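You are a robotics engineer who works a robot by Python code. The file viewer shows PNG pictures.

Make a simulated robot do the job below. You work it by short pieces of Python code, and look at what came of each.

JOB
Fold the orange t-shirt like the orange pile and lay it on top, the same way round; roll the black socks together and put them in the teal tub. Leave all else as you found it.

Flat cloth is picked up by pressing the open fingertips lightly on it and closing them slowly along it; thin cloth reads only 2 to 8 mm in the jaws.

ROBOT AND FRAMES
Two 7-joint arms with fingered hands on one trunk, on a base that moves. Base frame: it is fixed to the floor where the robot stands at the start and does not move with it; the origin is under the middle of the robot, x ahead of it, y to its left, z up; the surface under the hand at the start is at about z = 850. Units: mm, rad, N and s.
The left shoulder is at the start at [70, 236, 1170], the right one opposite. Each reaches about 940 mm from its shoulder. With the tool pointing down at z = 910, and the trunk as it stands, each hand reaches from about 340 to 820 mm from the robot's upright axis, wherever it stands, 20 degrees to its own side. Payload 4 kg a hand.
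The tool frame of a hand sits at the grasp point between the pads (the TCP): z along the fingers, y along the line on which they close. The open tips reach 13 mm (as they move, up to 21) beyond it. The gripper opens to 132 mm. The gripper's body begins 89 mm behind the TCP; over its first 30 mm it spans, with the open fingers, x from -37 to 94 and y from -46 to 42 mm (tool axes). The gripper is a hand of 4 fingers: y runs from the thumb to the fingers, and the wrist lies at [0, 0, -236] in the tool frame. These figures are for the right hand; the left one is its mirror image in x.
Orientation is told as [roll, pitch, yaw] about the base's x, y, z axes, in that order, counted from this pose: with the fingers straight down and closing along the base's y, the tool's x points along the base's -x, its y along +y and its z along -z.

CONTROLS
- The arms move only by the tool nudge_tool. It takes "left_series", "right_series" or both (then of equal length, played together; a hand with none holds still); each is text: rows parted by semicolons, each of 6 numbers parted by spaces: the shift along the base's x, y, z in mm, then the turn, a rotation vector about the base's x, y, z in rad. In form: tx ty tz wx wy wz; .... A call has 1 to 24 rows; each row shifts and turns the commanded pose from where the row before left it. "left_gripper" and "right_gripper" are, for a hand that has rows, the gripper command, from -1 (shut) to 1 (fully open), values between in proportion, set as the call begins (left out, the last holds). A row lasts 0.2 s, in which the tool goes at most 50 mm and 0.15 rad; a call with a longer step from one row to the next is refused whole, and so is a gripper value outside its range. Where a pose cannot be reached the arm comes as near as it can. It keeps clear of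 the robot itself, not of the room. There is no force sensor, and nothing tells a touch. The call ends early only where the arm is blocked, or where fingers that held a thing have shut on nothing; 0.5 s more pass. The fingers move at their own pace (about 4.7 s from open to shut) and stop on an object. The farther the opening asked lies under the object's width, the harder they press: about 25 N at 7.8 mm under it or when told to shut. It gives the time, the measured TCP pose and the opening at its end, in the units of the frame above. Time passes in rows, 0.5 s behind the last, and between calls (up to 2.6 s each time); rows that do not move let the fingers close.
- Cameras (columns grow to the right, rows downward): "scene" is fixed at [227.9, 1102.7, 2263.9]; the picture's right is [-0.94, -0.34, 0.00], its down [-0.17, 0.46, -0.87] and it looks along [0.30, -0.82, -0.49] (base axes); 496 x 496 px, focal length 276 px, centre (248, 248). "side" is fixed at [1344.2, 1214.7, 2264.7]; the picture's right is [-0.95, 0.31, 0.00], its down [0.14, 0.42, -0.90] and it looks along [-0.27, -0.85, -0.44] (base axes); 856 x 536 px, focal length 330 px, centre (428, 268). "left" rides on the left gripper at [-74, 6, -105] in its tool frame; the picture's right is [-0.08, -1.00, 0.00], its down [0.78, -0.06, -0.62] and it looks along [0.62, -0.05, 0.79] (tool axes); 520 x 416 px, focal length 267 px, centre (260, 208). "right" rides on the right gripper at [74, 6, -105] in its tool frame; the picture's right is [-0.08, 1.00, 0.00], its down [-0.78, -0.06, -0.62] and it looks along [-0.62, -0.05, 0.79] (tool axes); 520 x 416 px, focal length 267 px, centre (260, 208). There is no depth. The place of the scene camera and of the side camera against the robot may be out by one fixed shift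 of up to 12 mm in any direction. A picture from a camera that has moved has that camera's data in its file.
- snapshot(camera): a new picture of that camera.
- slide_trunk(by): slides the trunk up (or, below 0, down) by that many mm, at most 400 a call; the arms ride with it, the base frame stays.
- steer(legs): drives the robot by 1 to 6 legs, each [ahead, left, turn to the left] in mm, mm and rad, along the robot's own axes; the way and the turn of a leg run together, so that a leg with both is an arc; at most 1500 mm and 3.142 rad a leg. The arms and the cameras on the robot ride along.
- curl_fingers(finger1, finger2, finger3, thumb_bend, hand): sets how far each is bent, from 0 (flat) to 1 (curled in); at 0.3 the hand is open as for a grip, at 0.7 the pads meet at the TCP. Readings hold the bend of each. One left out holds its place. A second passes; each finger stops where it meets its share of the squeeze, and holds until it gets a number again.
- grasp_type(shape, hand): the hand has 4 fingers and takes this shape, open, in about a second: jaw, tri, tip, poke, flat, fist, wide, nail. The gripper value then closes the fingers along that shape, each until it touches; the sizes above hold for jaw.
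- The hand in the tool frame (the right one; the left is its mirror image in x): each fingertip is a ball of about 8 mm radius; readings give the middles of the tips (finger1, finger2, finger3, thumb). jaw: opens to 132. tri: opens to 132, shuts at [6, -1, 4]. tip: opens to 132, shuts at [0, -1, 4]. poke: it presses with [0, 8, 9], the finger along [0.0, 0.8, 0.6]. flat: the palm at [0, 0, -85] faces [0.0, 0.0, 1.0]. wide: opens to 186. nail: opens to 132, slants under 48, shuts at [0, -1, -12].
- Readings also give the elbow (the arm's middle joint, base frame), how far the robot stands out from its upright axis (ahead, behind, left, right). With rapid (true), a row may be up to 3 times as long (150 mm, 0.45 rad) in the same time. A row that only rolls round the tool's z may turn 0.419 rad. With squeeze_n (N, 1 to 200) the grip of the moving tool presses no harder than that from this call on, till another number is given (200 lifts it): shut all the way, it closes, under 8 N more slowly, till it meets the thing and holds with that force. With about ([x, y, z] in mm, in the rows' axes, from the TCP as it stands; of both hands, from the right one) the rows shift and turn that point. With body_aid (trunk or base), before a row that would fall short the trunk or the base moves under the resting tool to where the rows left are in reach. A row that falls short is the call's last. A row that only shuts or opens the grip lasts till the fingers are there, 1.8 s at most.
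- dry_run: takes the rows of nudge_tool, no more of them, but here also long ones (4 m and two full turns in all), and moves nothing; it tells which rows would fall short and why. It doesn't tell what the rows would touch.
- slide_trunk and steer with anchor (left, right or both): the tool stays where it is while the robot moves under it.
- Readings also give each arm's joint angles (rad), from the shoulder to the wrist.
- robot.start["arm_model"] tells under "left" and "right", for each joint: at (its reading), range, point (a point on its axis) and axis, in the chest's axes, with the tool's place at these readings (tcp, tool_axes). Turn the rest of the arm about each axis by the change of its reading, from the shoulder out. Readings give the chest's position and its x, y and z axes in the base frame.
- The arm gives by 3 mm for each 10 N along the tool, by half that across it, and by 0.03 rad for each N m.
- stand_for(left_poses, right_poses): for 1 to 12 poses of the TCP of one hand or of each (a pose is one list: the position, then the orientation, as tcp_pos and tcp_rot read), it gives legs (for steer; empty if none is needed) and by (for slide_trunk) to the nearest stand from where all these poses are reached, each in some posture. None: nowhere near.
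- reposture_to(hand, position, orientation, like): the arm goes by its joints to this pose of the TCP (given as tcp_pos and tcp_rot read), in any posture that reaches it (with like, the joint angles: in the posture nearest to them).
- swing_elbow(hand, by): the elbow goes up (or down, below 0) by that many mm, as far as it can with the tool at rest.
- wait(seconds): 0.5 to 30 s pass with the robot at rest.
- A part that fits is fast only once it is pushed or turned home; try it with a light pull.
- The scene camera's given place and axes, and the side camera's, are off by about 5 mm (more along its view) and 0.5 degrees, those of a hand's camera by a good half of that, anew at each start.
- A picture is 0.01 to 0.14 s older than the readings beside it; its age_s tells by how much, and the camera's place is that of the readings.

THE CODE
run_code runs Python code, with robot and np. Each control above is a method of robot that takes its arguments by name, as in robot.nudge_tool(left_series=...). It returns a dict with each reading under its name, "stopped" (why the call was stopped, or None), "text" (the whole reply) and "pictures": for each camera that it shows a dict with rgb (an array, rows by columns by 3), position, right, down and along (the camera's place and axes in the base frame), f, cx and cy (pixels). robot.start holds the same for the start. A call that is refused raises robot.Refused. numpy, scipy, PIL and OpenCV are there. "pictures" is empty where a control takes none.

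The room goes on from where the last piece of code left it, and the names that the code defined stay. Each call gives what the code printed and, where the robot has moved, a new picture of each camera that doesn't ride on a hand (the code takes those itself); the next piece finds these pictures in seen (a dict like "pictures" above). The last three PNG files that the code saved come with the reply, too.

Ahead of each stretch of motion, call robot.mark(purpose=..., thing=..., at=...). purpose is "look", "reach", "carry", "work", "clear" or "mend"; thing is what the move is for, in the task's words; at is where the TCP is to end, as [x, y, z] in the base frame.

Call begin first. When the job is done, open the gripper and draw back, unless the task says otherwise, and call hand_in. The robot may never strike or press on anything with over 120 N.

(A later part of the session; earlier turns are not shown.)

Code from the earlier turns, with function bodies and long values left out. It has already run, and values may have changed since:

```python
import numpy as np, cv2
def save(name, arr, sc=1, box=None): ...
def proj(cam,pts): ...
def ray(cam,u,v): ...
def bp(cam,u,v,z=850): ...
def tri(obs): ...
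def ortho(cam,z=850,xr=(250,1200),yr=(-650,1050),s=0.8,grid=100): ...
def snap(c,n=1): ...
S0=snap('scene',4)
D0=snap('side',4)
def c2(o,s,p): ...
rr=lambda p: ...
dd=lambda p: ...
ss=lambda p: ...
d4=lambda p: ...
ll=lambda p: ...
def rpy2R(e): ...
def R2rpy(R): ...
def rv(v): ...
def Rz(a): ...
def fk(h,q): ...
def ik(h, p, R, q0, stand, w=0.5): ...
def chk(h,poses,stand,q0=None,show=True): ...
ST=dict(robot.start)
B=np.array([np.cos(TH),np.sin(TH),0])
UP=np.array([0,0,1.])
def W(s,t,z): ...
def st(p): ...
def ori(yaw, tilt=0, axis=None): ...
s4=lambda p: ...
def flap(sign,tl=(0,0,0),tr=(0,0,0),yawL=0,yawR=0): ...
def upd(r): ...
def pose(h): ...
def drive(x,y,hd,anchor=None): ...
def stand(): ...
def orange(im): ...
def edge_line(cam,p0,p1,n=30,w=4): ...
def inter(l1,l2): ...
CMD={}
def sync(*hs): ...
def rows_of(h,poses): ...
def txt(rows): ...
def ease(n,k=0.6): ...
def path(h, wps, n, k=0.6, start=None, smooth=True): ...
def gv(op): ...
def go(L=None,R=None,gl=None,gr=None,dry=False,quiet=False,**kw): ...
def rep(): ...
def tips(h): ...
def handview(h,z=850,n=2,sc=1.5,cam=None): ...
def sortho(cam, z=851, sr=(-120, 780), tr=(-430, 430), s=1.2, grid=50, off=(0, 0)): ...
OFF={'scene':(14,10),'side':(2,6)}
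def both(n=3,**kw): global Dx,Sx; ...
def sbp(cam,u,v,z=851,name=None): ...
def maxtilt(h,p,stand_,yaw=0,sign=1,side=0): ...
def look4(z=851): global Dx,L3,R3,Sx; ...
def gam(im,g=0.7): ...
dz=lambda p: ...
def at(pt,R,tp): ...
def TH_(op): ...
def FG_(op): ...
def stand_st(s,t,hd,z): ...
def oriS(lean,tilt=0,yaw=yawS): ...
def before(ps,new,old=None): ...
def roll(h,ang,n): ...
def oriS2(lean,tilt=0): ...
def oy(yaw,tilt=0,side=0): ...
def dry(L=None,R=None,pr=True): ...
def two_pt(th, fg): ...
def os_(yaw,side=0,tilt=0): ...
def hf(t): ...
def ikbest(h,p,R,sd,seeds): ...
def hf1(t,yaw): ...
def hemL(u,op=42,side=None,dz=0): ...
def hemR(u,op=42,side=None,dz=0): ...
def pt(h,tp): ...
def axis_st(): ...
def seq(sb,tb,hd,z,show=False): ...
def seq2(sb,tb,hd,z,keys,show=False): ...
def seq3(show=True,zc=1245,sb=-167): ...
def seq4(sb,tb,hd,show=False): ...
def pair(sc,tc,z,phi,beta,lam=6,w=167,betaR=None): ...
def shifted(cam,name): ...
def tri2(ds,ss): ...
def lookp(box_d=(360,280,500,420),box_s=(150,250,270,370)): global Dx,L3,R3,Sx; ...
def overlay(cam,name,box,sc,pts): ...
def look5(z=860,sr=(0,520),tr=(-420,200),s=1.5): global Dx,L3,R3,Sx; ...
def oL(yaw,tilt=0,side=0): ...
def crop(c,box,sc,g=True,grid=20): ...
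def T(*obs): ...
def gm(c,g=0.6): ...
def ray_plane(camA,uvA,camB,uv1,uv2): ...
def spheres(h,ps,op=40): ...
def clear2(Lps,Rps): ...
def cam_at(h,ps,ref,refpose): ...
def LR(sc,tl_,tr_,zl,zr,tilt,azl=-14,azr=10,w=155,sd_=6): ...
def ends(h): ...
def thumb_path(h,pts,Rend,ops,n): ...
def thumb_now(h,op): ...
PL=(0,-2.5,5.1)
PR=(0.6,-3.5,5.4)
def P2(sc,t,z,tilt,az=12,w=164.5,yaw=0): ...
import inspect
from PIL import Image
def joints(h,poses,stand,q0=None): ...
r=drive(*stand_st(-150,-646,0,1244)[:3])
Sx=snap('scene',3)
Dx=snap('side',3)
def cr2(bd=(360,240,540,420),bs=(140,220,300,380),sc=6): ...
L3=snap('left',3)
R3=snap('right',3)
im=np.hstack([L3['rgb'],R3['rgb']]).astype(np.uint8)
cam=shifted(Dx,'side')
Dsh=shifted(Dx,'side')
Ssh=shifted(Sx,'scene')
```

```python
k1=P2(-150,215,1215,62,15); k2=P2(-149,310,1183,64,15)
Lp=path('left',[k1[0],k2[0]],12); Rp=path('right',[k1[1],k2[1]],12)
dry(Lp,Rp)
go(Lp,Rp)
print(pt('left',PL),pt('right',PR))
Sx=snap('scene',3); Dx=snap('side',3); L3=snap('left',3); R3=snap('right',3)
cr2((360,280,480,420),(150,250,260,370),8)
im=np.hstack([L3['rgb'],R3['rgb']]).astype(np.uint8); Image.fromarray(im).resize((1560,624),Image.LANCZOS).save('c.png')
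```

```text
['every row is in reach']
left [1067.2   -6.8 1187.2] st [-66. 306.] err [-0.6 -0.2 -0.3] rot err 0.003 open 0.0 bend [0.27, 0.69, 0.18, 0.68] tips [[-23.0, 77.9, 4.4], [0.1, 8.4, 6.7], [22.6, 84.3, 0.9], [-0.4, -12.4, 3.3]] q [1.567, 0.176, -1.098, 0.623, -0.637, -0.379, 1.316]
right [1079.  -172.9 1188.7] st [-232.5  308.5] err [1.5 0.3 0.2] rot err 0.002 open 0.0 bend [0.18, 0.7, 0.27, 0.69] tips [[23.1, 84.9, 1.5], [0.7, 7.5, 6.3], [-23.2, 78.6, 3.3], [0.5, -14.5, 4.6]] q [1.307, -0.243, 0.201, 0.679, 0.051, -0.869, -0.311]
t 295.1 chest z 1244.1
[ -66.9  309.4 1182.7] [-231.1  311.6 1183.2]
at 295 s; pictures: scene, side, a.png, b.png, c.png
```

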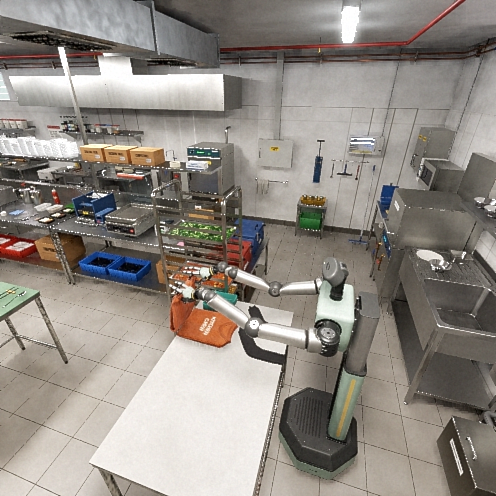

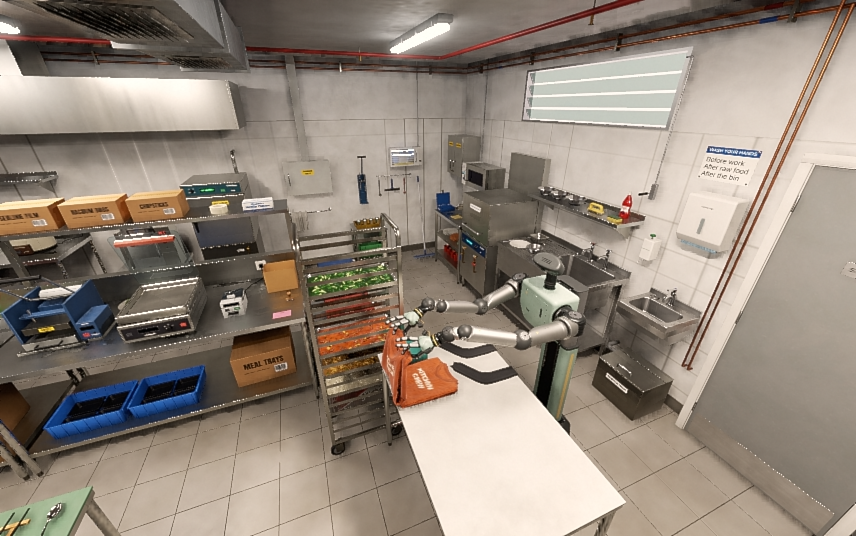

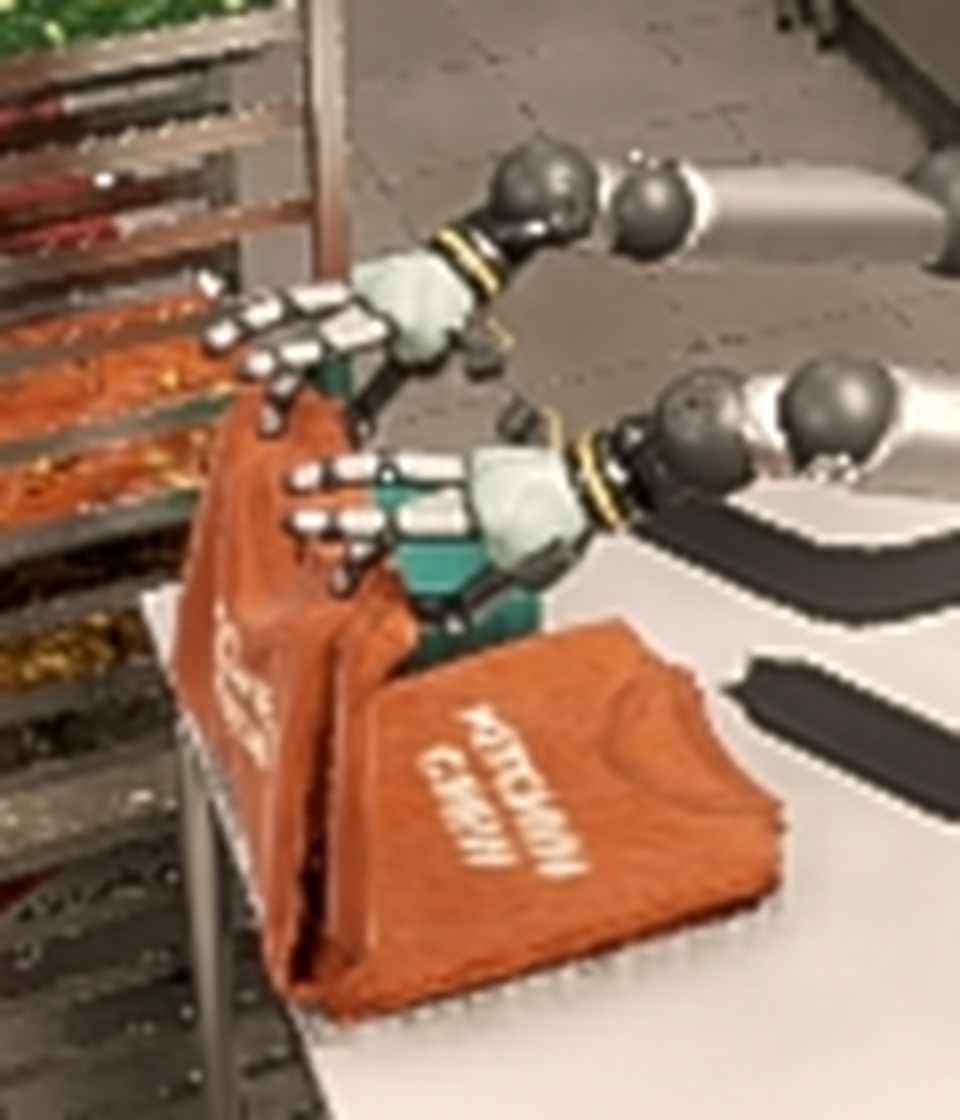

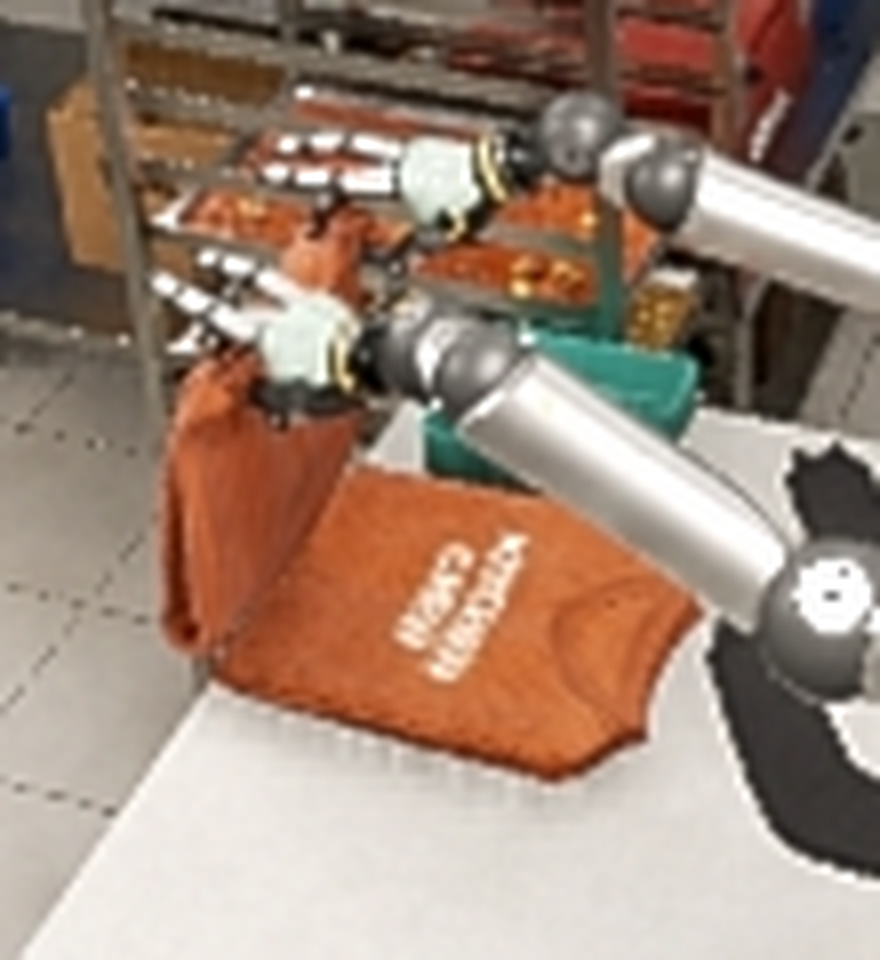

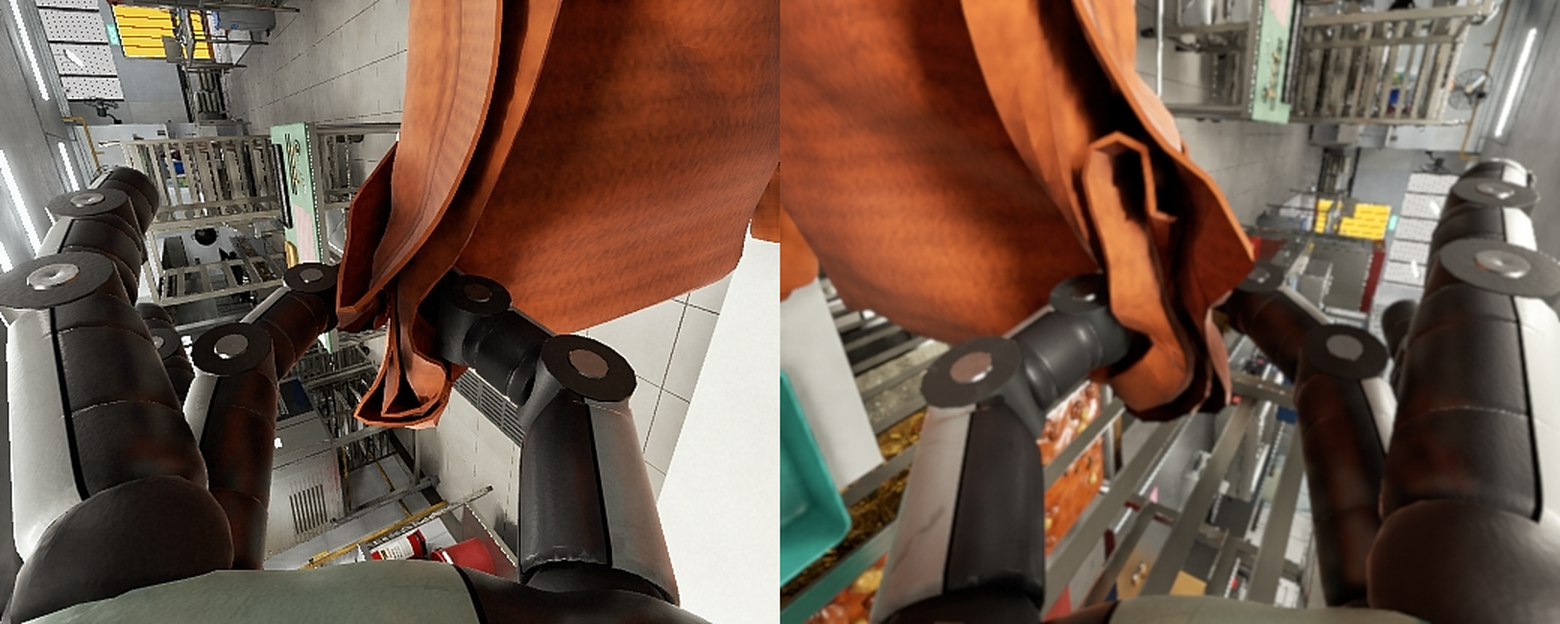

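```python
rep()
print('packet LB',tri2((398.3,404.2),(173.8,330.6)))
print('pile LF',tri2((402,407),(176.7,335.3)))
for z in (895,905,915):
    print(z,np.round(st(bp(L3,740/1.5,263/1.5,z))),np.round(st(bp(R3,(828-780)/1.5,280/1.5,z))))
print('pile',[np.round(st(bp(R3,u/1.5,v/1.5,872))) for u,v in [(2,297),(37,280)]],[np.round(st(bp(L3,u/1.5,v/1.5,865))) for u,v in [(752,236),(778,241)]])
```

```text
left [1067.2   -6.8 1187.2] st [-66. 306.] err [-0.6 -0.2 -0.3] rot err 0.003 open 0.0 bend [0.27, 0.69, 0.18, 0.68] tips [[-23.0, 77.9, 4.4], [0.1, 8.4, 6.7], [22.6, 84.3, 0.9], [-0.4, -12.4, 3.3]] q [1.567, 0.176, -1.098, 0.623, -0.637, -0.379, 1.316]
right [1079.  -172.9 1188.7] st [-232.5  308.5] err [1.5 0.3 0.2] rot err 0.002 open 0.0 bend [0.18, 0.7, 0.27, 0.69] tips [[23.1, 84.9, 1.5], [0.7, 7.5, 6.3], [-23.2, 78.6, 3.3], [0.5, -14.5, 4.6]] q [1.307, -0.243, 0.201, 0.679, 0.051, -0.869, -0.311]
t 295.1 chest z 1244.1
packet LB (array([-40.1, 361.6, 902.5]), array([2.4, 2.4]))
pile LF (array([-38.4, 342.7, 871.7]), array([0.9, 0.9]))
895 [-18. 335.] [-297.  340.]
905 [-21. 331.] [-294.  336.]
915 [-24. 327.] [-291.  332.]
pile [array([-308.,  319.]), array([-302.,  343.])] [array([-32., 346.]), array([-31., 330.])]
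at 295 s; pictures: none, as the robot has not moved
```

```python
ks=[P2(-154,297,1170,64,15),P2(-156,272,1132,62,15),P2(-159,217,1090,58,15),P2(-162,162,1041,55,15),P2(-164,107,983,51,15),P2(-165,68,932,47,15)]
Lp=path('left',[k[0] for k in ks],22,k=0.8); Rp=path('right',[k[1] for k in ks],22,k=0.8)
dry(Lp,Rp)
go(Lp,Rp)
print(pt('left',PL),pt('right',PR),ST['right_elbow'],st(np.array(ST['right_elbow'])))
Sx=snap('scene',3); Dx=snap('side',3); L3=snap('left',3); R3=snap('right',3)
cr2((370,310,490,420),(160,270,270,360),8)
im=np.hstack([L3['rgb'],R3['rgb']]).astype(np.uint8); Image.fromarray(im).resize((1560,624),Image.LANCZOS).save('c.png')
```

```text
['every row is in reach']
left [827.9 -36.4 937.4] st [-82.2  65.4] err [-0.6  0.   0.1] rot err 0.000 open 0.2 bend [0.27, 0.69, 0.17, 0.68] tips [[-23.0, 77.9, 4.4], [0.8, 8.5, 7.4], [22.2, 85.1, 0.2], [0.3, -12.2, 4.6]] q [1.098, 0.562, -1.166, 1.663, -0.883, -0.84, 1.843]
right [ 838.4 -202.3  938.6] st [-248.4   66.6] err [ 0.  -0.2  0.4] rot err 0.006 open 0.0 bend [0.17, 0.7, 0.27, 0.69] tips [[23.3, 86.0, 1.1], [0.7, 7.5, 6.3], [-23.2, 78.6, 3.3], [0.1, -14.0, 5.0]] q [0.382, -0.164, -0.117, 1.73, -0.009, -1.311, -0.136]
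t 301.3 chest z 1244.3
[-82.7  67.4 932.1] [-247.4   68.   932.4] [352.9, -309.0, 939.1] [-327.8 -424.1]
at 302 s; pictures: scene, side, a.png, b.png, c.png
```

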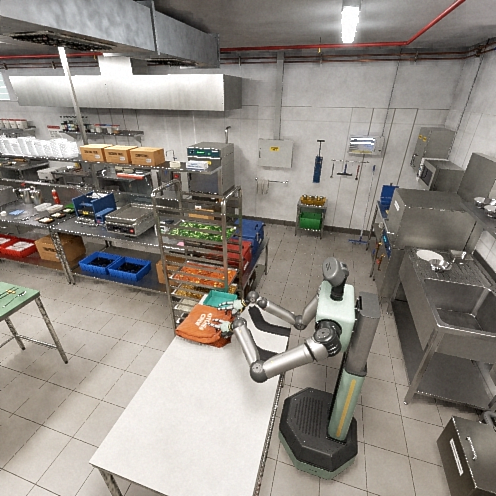

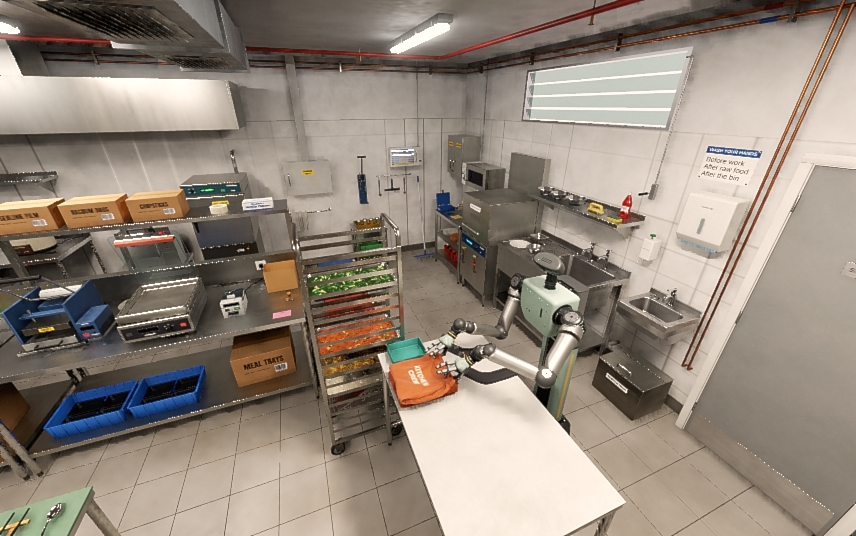

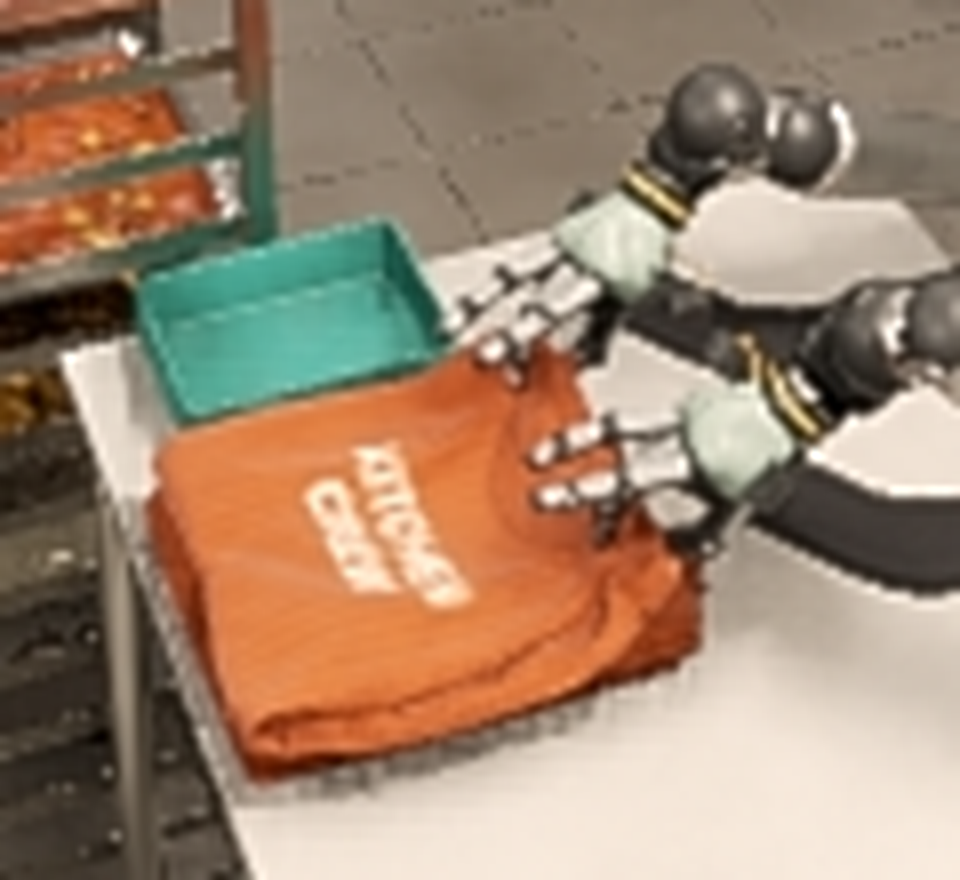

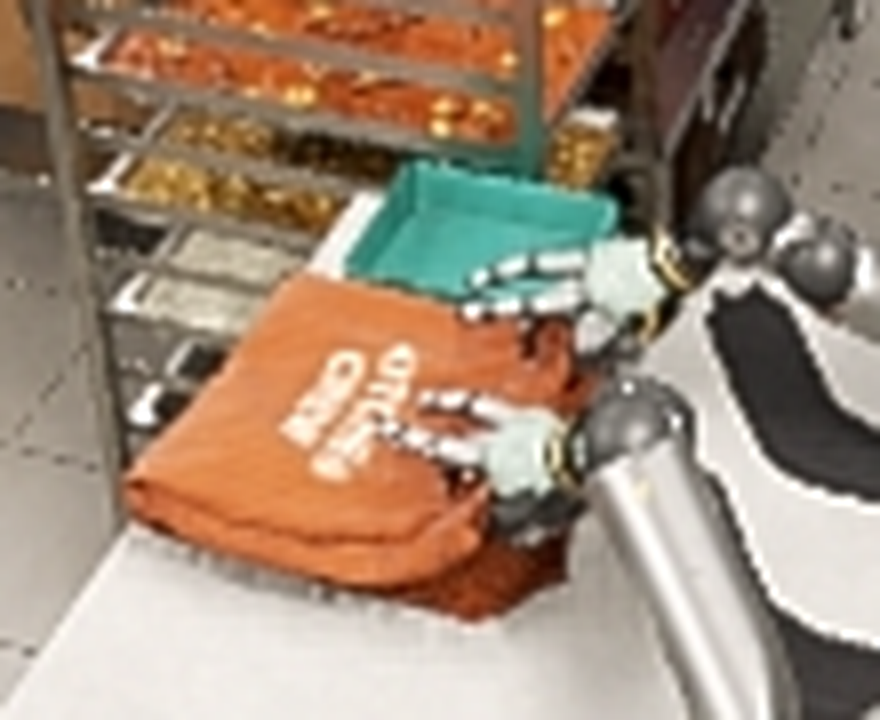

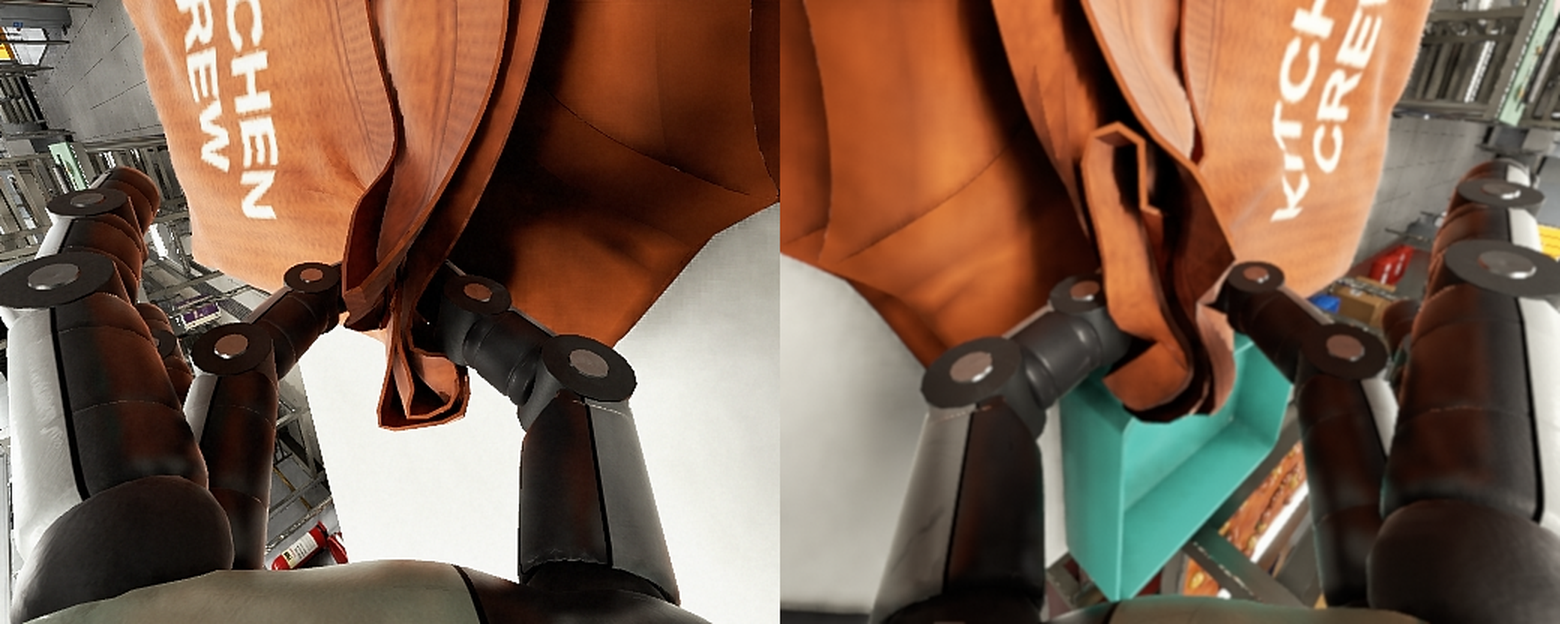

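```python
print('pile neck L',np.round(st(bp(L3,779/1.5,199/1.5,876))),'shoulder L',np.round(st(bp(L3,628/1.5,335/1.5,876))))
print('pile neck R',np.round(st(bp(R3,40/1.5,260/1.5,876))),'shoulder R',np.round(st(bp(R3,148/1.5,368/1.5,876))))
print('print L',np.round(st(bp(L3,275/1.5,219/1.5,900))),'print R',np.round(st(bp(R3,(1272-780)/1.5,222/1.5,900))))
# tub corners from right hand camera
for z in (920,925,930,935):
    print(z,[np.round(st(bp(R3,(u-780)/1.5,v/1.5,z))) for u,v in [(1117,597),(1275,425),(1128,425)]])
print(T((R3,(1117-780)/1.5,597/1.5),(shifted(Dx,'side'),370+390/8,310+220/8),(shifted(Sx,'scene'),160+615/8,270+205/8)))
print(T((R3,(1280-780)/1.5,415/1.5),(shifted(Dx,'side'),370+138/8,310+283/8),(shifted(Sx,'scene'),160+408/8,270+160/8)))
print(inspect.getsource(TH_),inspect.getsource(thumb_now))
```

```text
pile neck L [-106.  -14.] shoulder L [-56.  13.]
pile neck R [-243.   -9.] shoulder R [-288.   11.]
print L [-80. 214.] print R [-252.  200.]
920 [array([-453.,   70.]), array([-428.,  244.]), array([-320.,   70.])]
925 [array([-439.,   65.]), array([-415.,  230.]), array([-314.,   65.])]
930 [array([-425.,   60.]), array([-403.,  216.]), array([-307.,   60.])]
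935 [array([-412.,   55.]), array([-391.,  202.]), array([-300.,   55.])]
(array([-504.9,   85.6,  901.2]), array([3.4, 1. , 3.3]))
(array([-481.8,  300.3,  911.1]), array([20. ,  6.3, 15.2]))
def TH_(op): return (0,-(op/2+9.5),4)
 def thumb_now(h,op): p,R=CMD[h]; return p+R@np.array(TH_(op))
at 302 s; pictures: none, as the robot has not moved
```

```python
ks=[P2(-168,55,912,46,15),P2(-170,45,897,45,15)]
Lp=path('left',[k[0] for k in ks],6); Rp=path('right',[k[1] for k in ks],6)
go(Lp,Rp)
print(pt('left',PL),pt('right',PR),ST['right_elbow'],st(np.array(ST['right_elbow'])))
Sx=snap('scene',3); Dx=snap('side',3); L3=snap('left',3); R3=snap('right',3)
cr2((370,310,490,420),(160,270,270,360),8)
im=np.hstack([L3['rgb'],R3['rgb']]).astype(np.uint8); Image.fromarray(im).resize((1560,624),Image.LANCZOS).save('c.png')
```

```text
left [805.5 -43.8 906. ] st [-88.3  42.6] err [-0.5 -1.1  3.6] rot err 0.013 open 0.2 bend [0.27, 0.69, 0.16, 0.68] tips [[-23.0, 77.9, 4.4], [0.0, 9.0, 5.6], [22.6, 87.4, 0.3], [0.3, -12.2, 4.6]] q [1.054, 0.567, -1.211, 1.695, -0.834, -0.874, 1.847]
right [ 815.1 -208.9  904.4] st [-253.7   43. ] err [-0.8 -0.6  1.1] rot err 0.008 open 0.0 bend [0.17, 0.7, 0.27, 0.69] tips [[23.3, 86.0, 1.1], [0.7, 7.5, 6.3], [-23.2, 78.6, 3.3], [0.1, -14.0, 5.0]] q [0.298, -0.141, -0.133, 1.759, -0.005, -1.288, -0.136]
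t 304.9 chest z 1244.9
[-88.8  44.5 900.6] [-252.8   44.2  898.1] [327.9, -317.9, 926.0] [-335.3 -449.5]
at 305 s; pictures: scene, side, a.png, b.png, c.png
```

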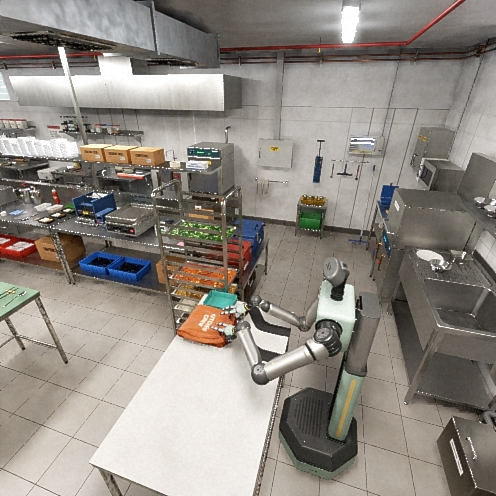

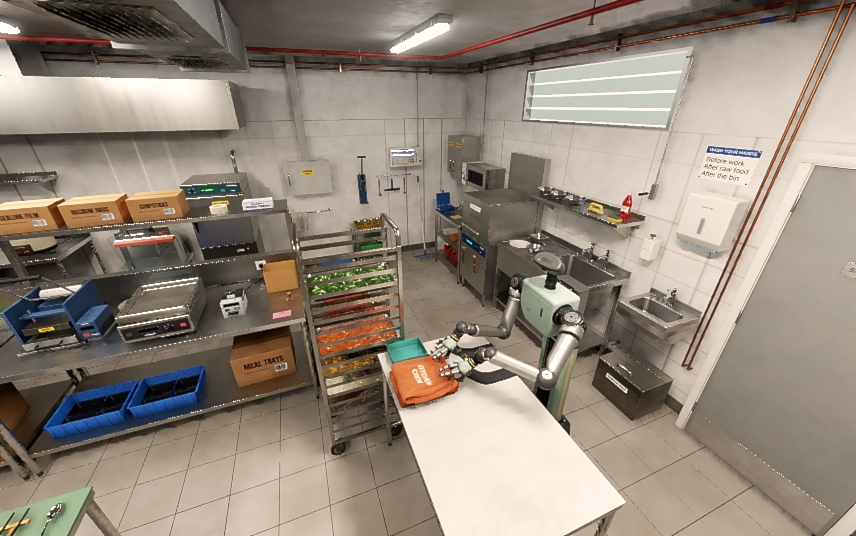

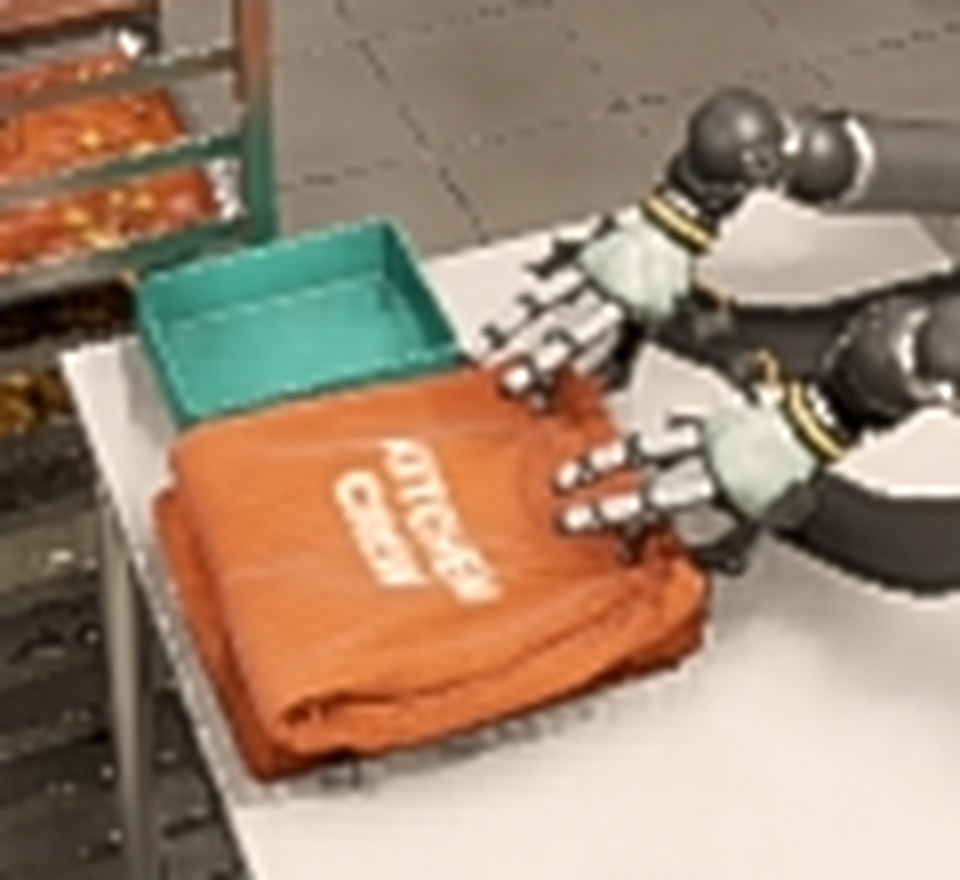

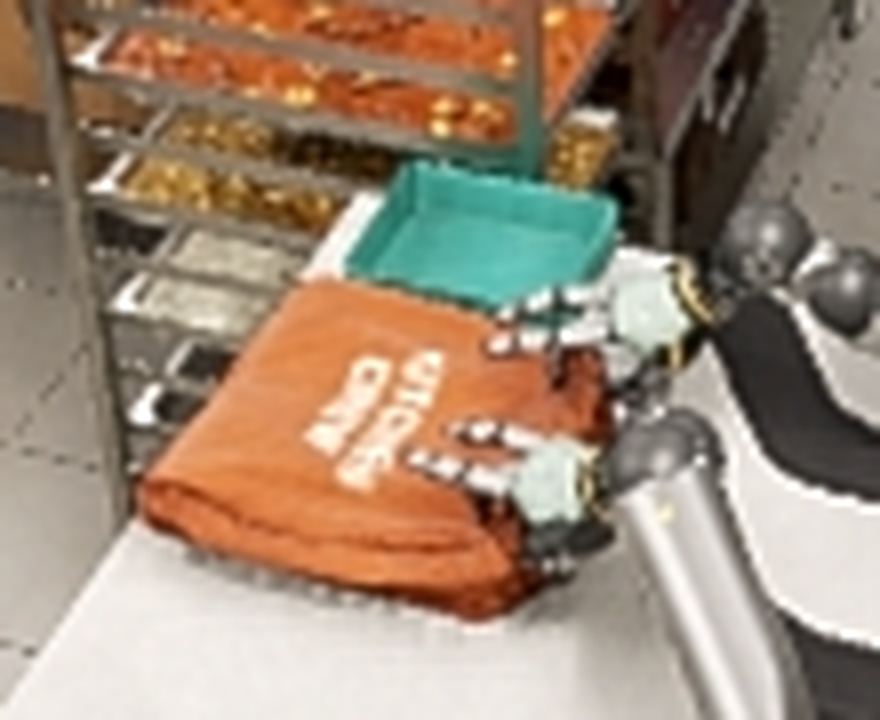

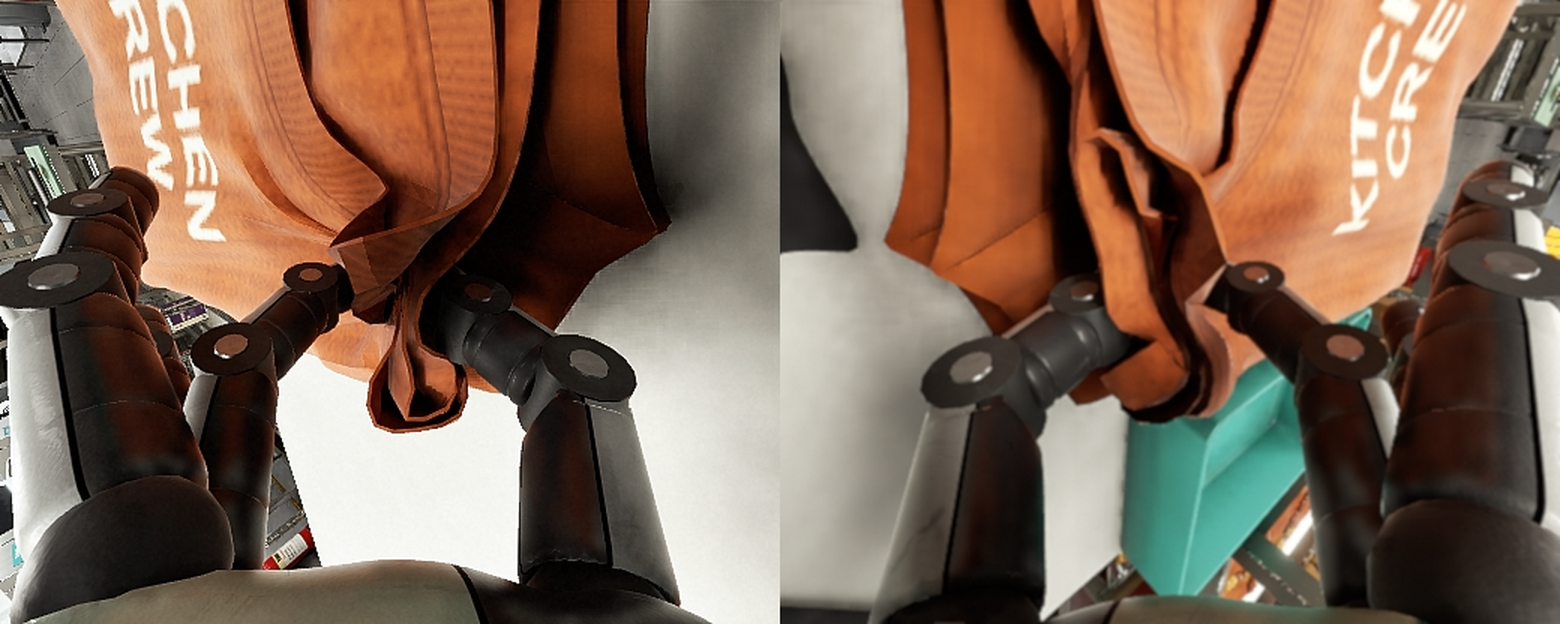

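```python
robot.mark(purpose='clear',thing='folded orange t-shirt',at=[float(v) for v in W(-170,-70,975)])
def release(h,dz):
    p,R=CMD[h]; th0=p+R@np.array(TH_(6)); out=[]
    back=[0,0,2,6,12,20,29,39,50,61,72]
    up=[dz*0.7,dz,dz,dz,dz,dz,dz+1,dz+2,dz+3,dz+5,dz+9]
    for i,(b,u) in enumerate(zip(back,up)):
        op=min(6+5.6*max(0,i+0.5),52)
        out.append((th0-B*b+UP*u-R@np.array(TH_(op)),R))
    e=out[-1][0]
    for b,u in [(11,9),(20,23),(27,39),(31,53),(33,61)]:
        out.append((e-B*b+UP*u,R))
    return out
Lp=release('left',7); Rp=release('right',5)
dry(Lp,Rp)
go(Lp,Rp,52,52)
print(ST['right_elbow'],st(np.array(ST['right_elbow'])))
Sx=snap('scene',3); Dx=snap('side',3); L3=snap('left',3); R3=snap('right',3)
cr2((370,310,490,420),(160,270,270,360),8)
im=np.hstack([L3['rgb'],R3['rgb']]).astype(np.uint8); Image.fromarray(im).resize((1560,624),Image.LANCZOS).save('c.png')
```

```text
['every row is in reach']
left [716.6 -51.5 995.8] st [-91.  -46.6] err [-0.5  0.4  0.2] rot err 0.003 open 52.7 bend [0.04, 0.54, 0.01, 0.54] tips [[-23.5, 99.5, -9.0], [1.3, 33.8, 5.7], [23.5, 102.2, -10.8], [-0.5, -36.1, 3.3]] q [1.318, 0.59, -1.278, 2.054, -1.405, -0.829, 2.574]
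right [ 725.9 -209.1  995.2] st [-248.9  -46.1] err [-0.6  0.   0.6] rot err 0.006 open 52.7 bend [0.01, 0.54, 0.01, 0.54] tips [[22.9, 102.8, -13.2], [0.0, 34.4, 4.9], [-22.9, 102.7, -11.4], [0.1, -35.4, 2.4]] q [0.253, -0.056, -0.272, 2.155, 0.056, -1.623, -0.044]
t 308.7 chest z 1243.8
[313.8, -344.0, 916.0] [-360.6 -465.1]
at 309 s; pictures: scene, side, a.png, b.png, c.png
```

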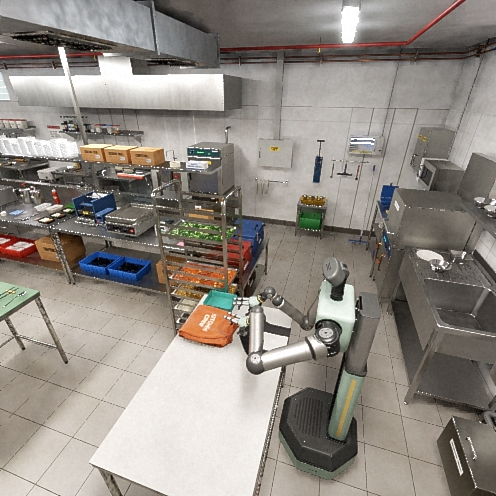

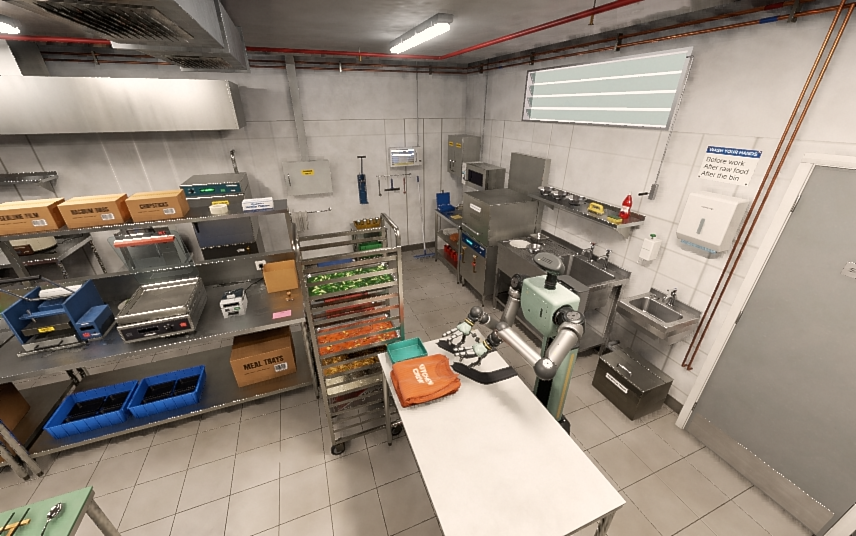

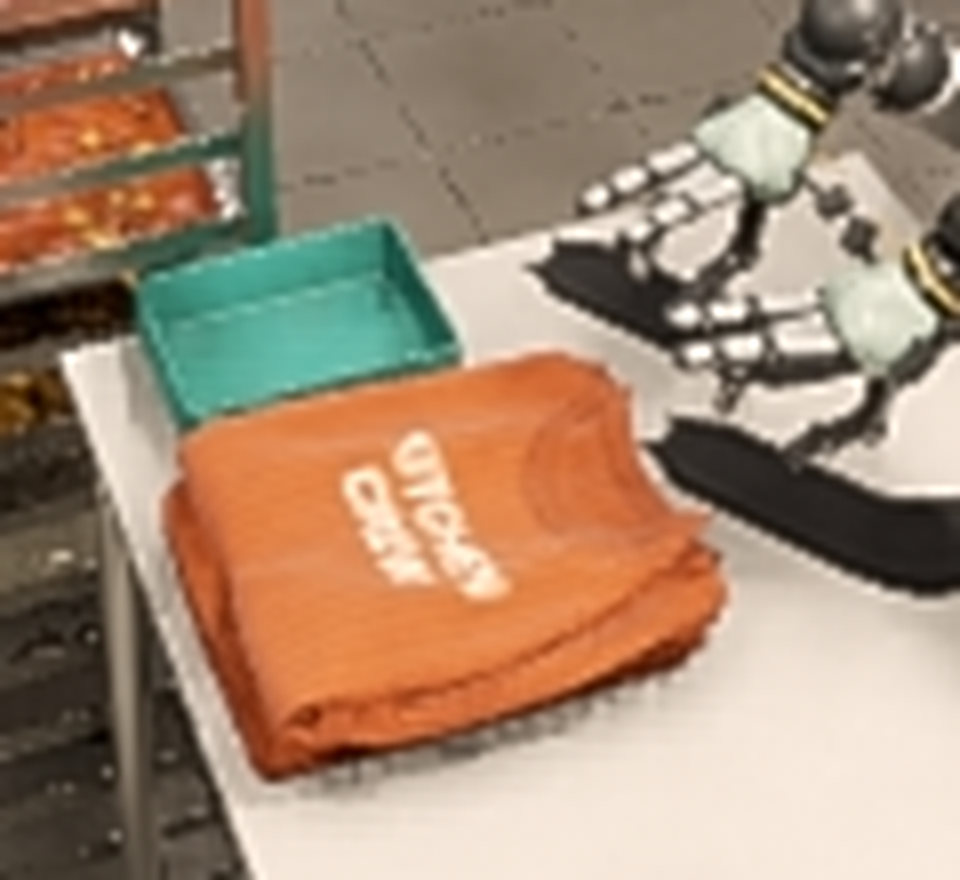

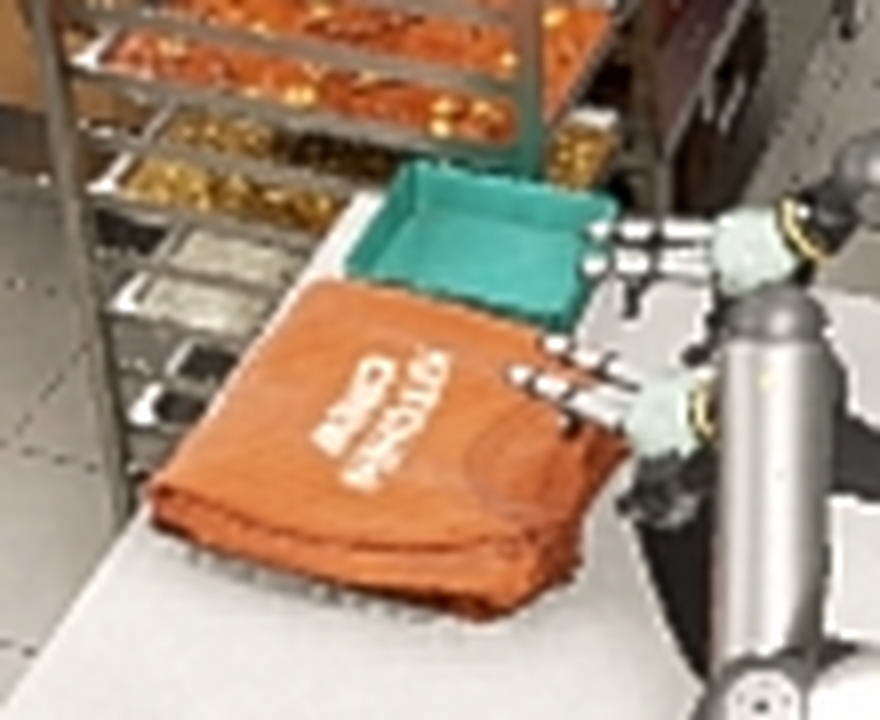

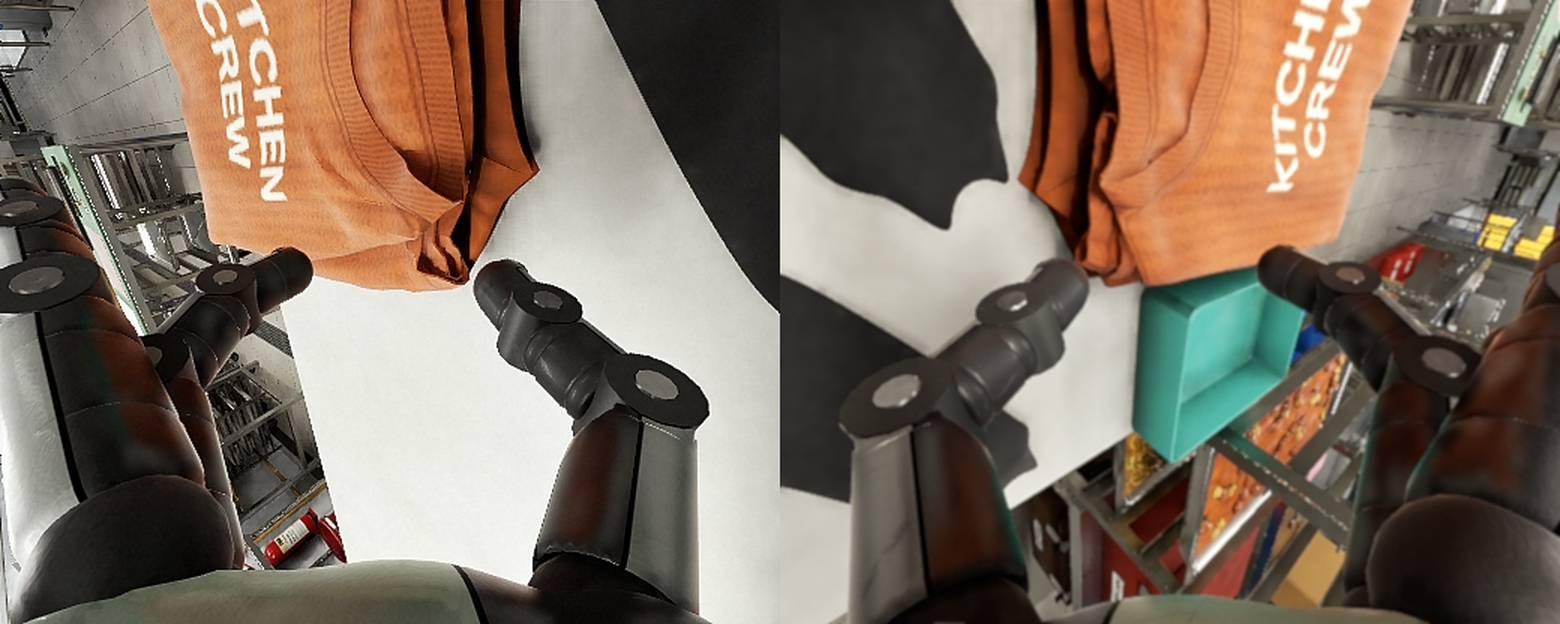

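```python
Dsh=shifted(Dx,'side'); Ssh=shifted(Sx,'scene')
print('neckL',T((L3,465/1.5,201/1.5),(Dsh,370+715/8,310+517/8),(Ssh,160+568/8,270+505/8)))
print('N end',T((L3,286/1.5,203/1.5),(Dsh,370+505/8,310+592/8),(Ssh,160+378/8,270+487/8)))
print('K',T((R3,(1268-780)/1.5,190/1.5),(Dsh,370+425/8,310+435/8),(Ssh,160+450/8,270+358/8)))
print('fold L',T((L3,211/1.5,243/1.5),(Dsh,370+278/8,310+715/8),(Ssh,160+150/8,270+487/8)))
print('fold R',T((R3,(1338-780)/1.5,235/1.5),(Dsh,370+185/8,310+440/8),(Ssh,160+318/8,270+282/8)))
print('pile LF',tri2((370+268/8,310+775/8),(160+155/8,270+530/8)))
Image.fromarray(L3['rgb'].astype(np.uint8)).crop((100,0,400,220)).resize((1200,880),Image.LANCZOS).save('a.png')
Image.fromarray(R3['rgb'].astype(np.uint8)).crop((130,0,430,220)).resize((1200,880),Image.LANCZOS).save('b.png')
```

```text
neckL (array([-104.3,  -14.2,  918.3]), array([5.6, 6.2, 9.5]))
N end (array([-89.3, 147.7, 915.8]), array([2.3, 3.6, 4.2]))
K (array([-249.6,  147.9,  911.8]), array([3.5, 1.6, 2.1]))
fold L (array([-34.1, 322.6, 921.6]), array([4. , 5.2, 3.6]))
fold R (array([-308.1,  308.2,  911.6]), array([4. , 4.8, 6.4]))
pile LF (array([-49.9, 331.5, 855. ]), array([1.2, 1.2]))
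at 309 s; pictures: a.png, b.png
```

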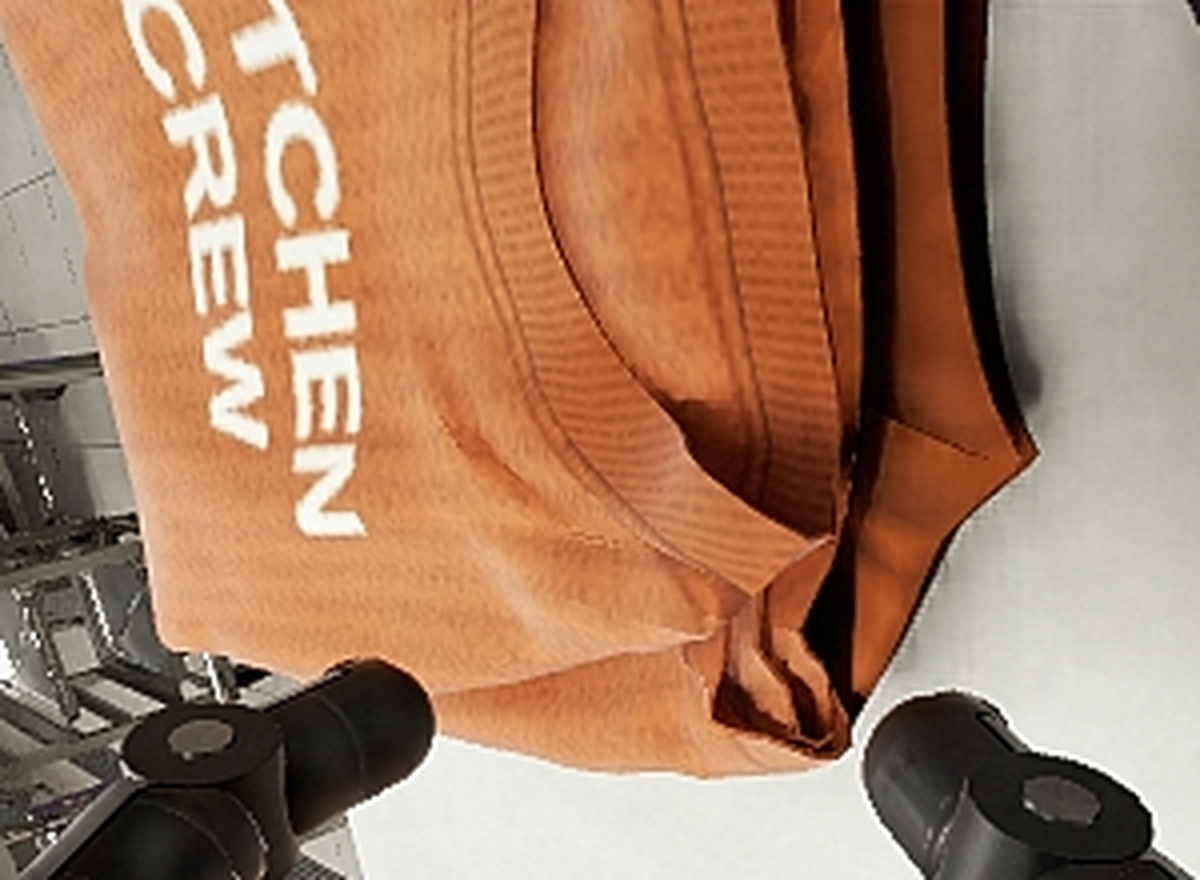

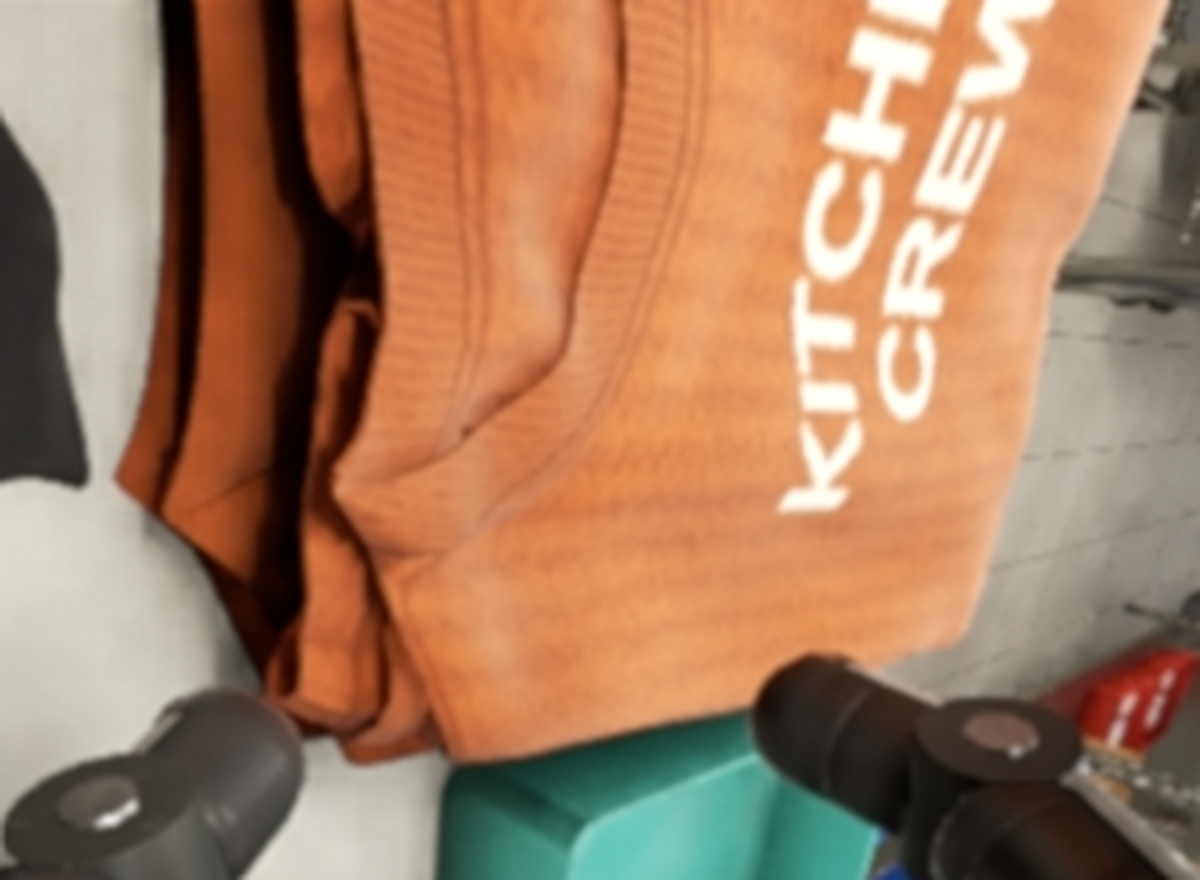

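```python
a=sortho(D0,852,(-520,60),(-420,60),1.6,50,OFF['side']); b=sortho(S0,852,(-520,60),(-420,60),1.6,50,OFF['scene'])
c=sortho(R3,852,(-520,60),(-420,60),1.6,50); d=sortho(L3,852,(-520,60),(-420,60),1.6,50)
Image.fromarray(np.hstack([a,b]).astype(np.uint8)).save('a.png'); Image.fromarray(np.hstack([d,c]).astype(np.uint8)).save('b.png')
```

```text
at 309 s; pictures: a.png, b.png
```

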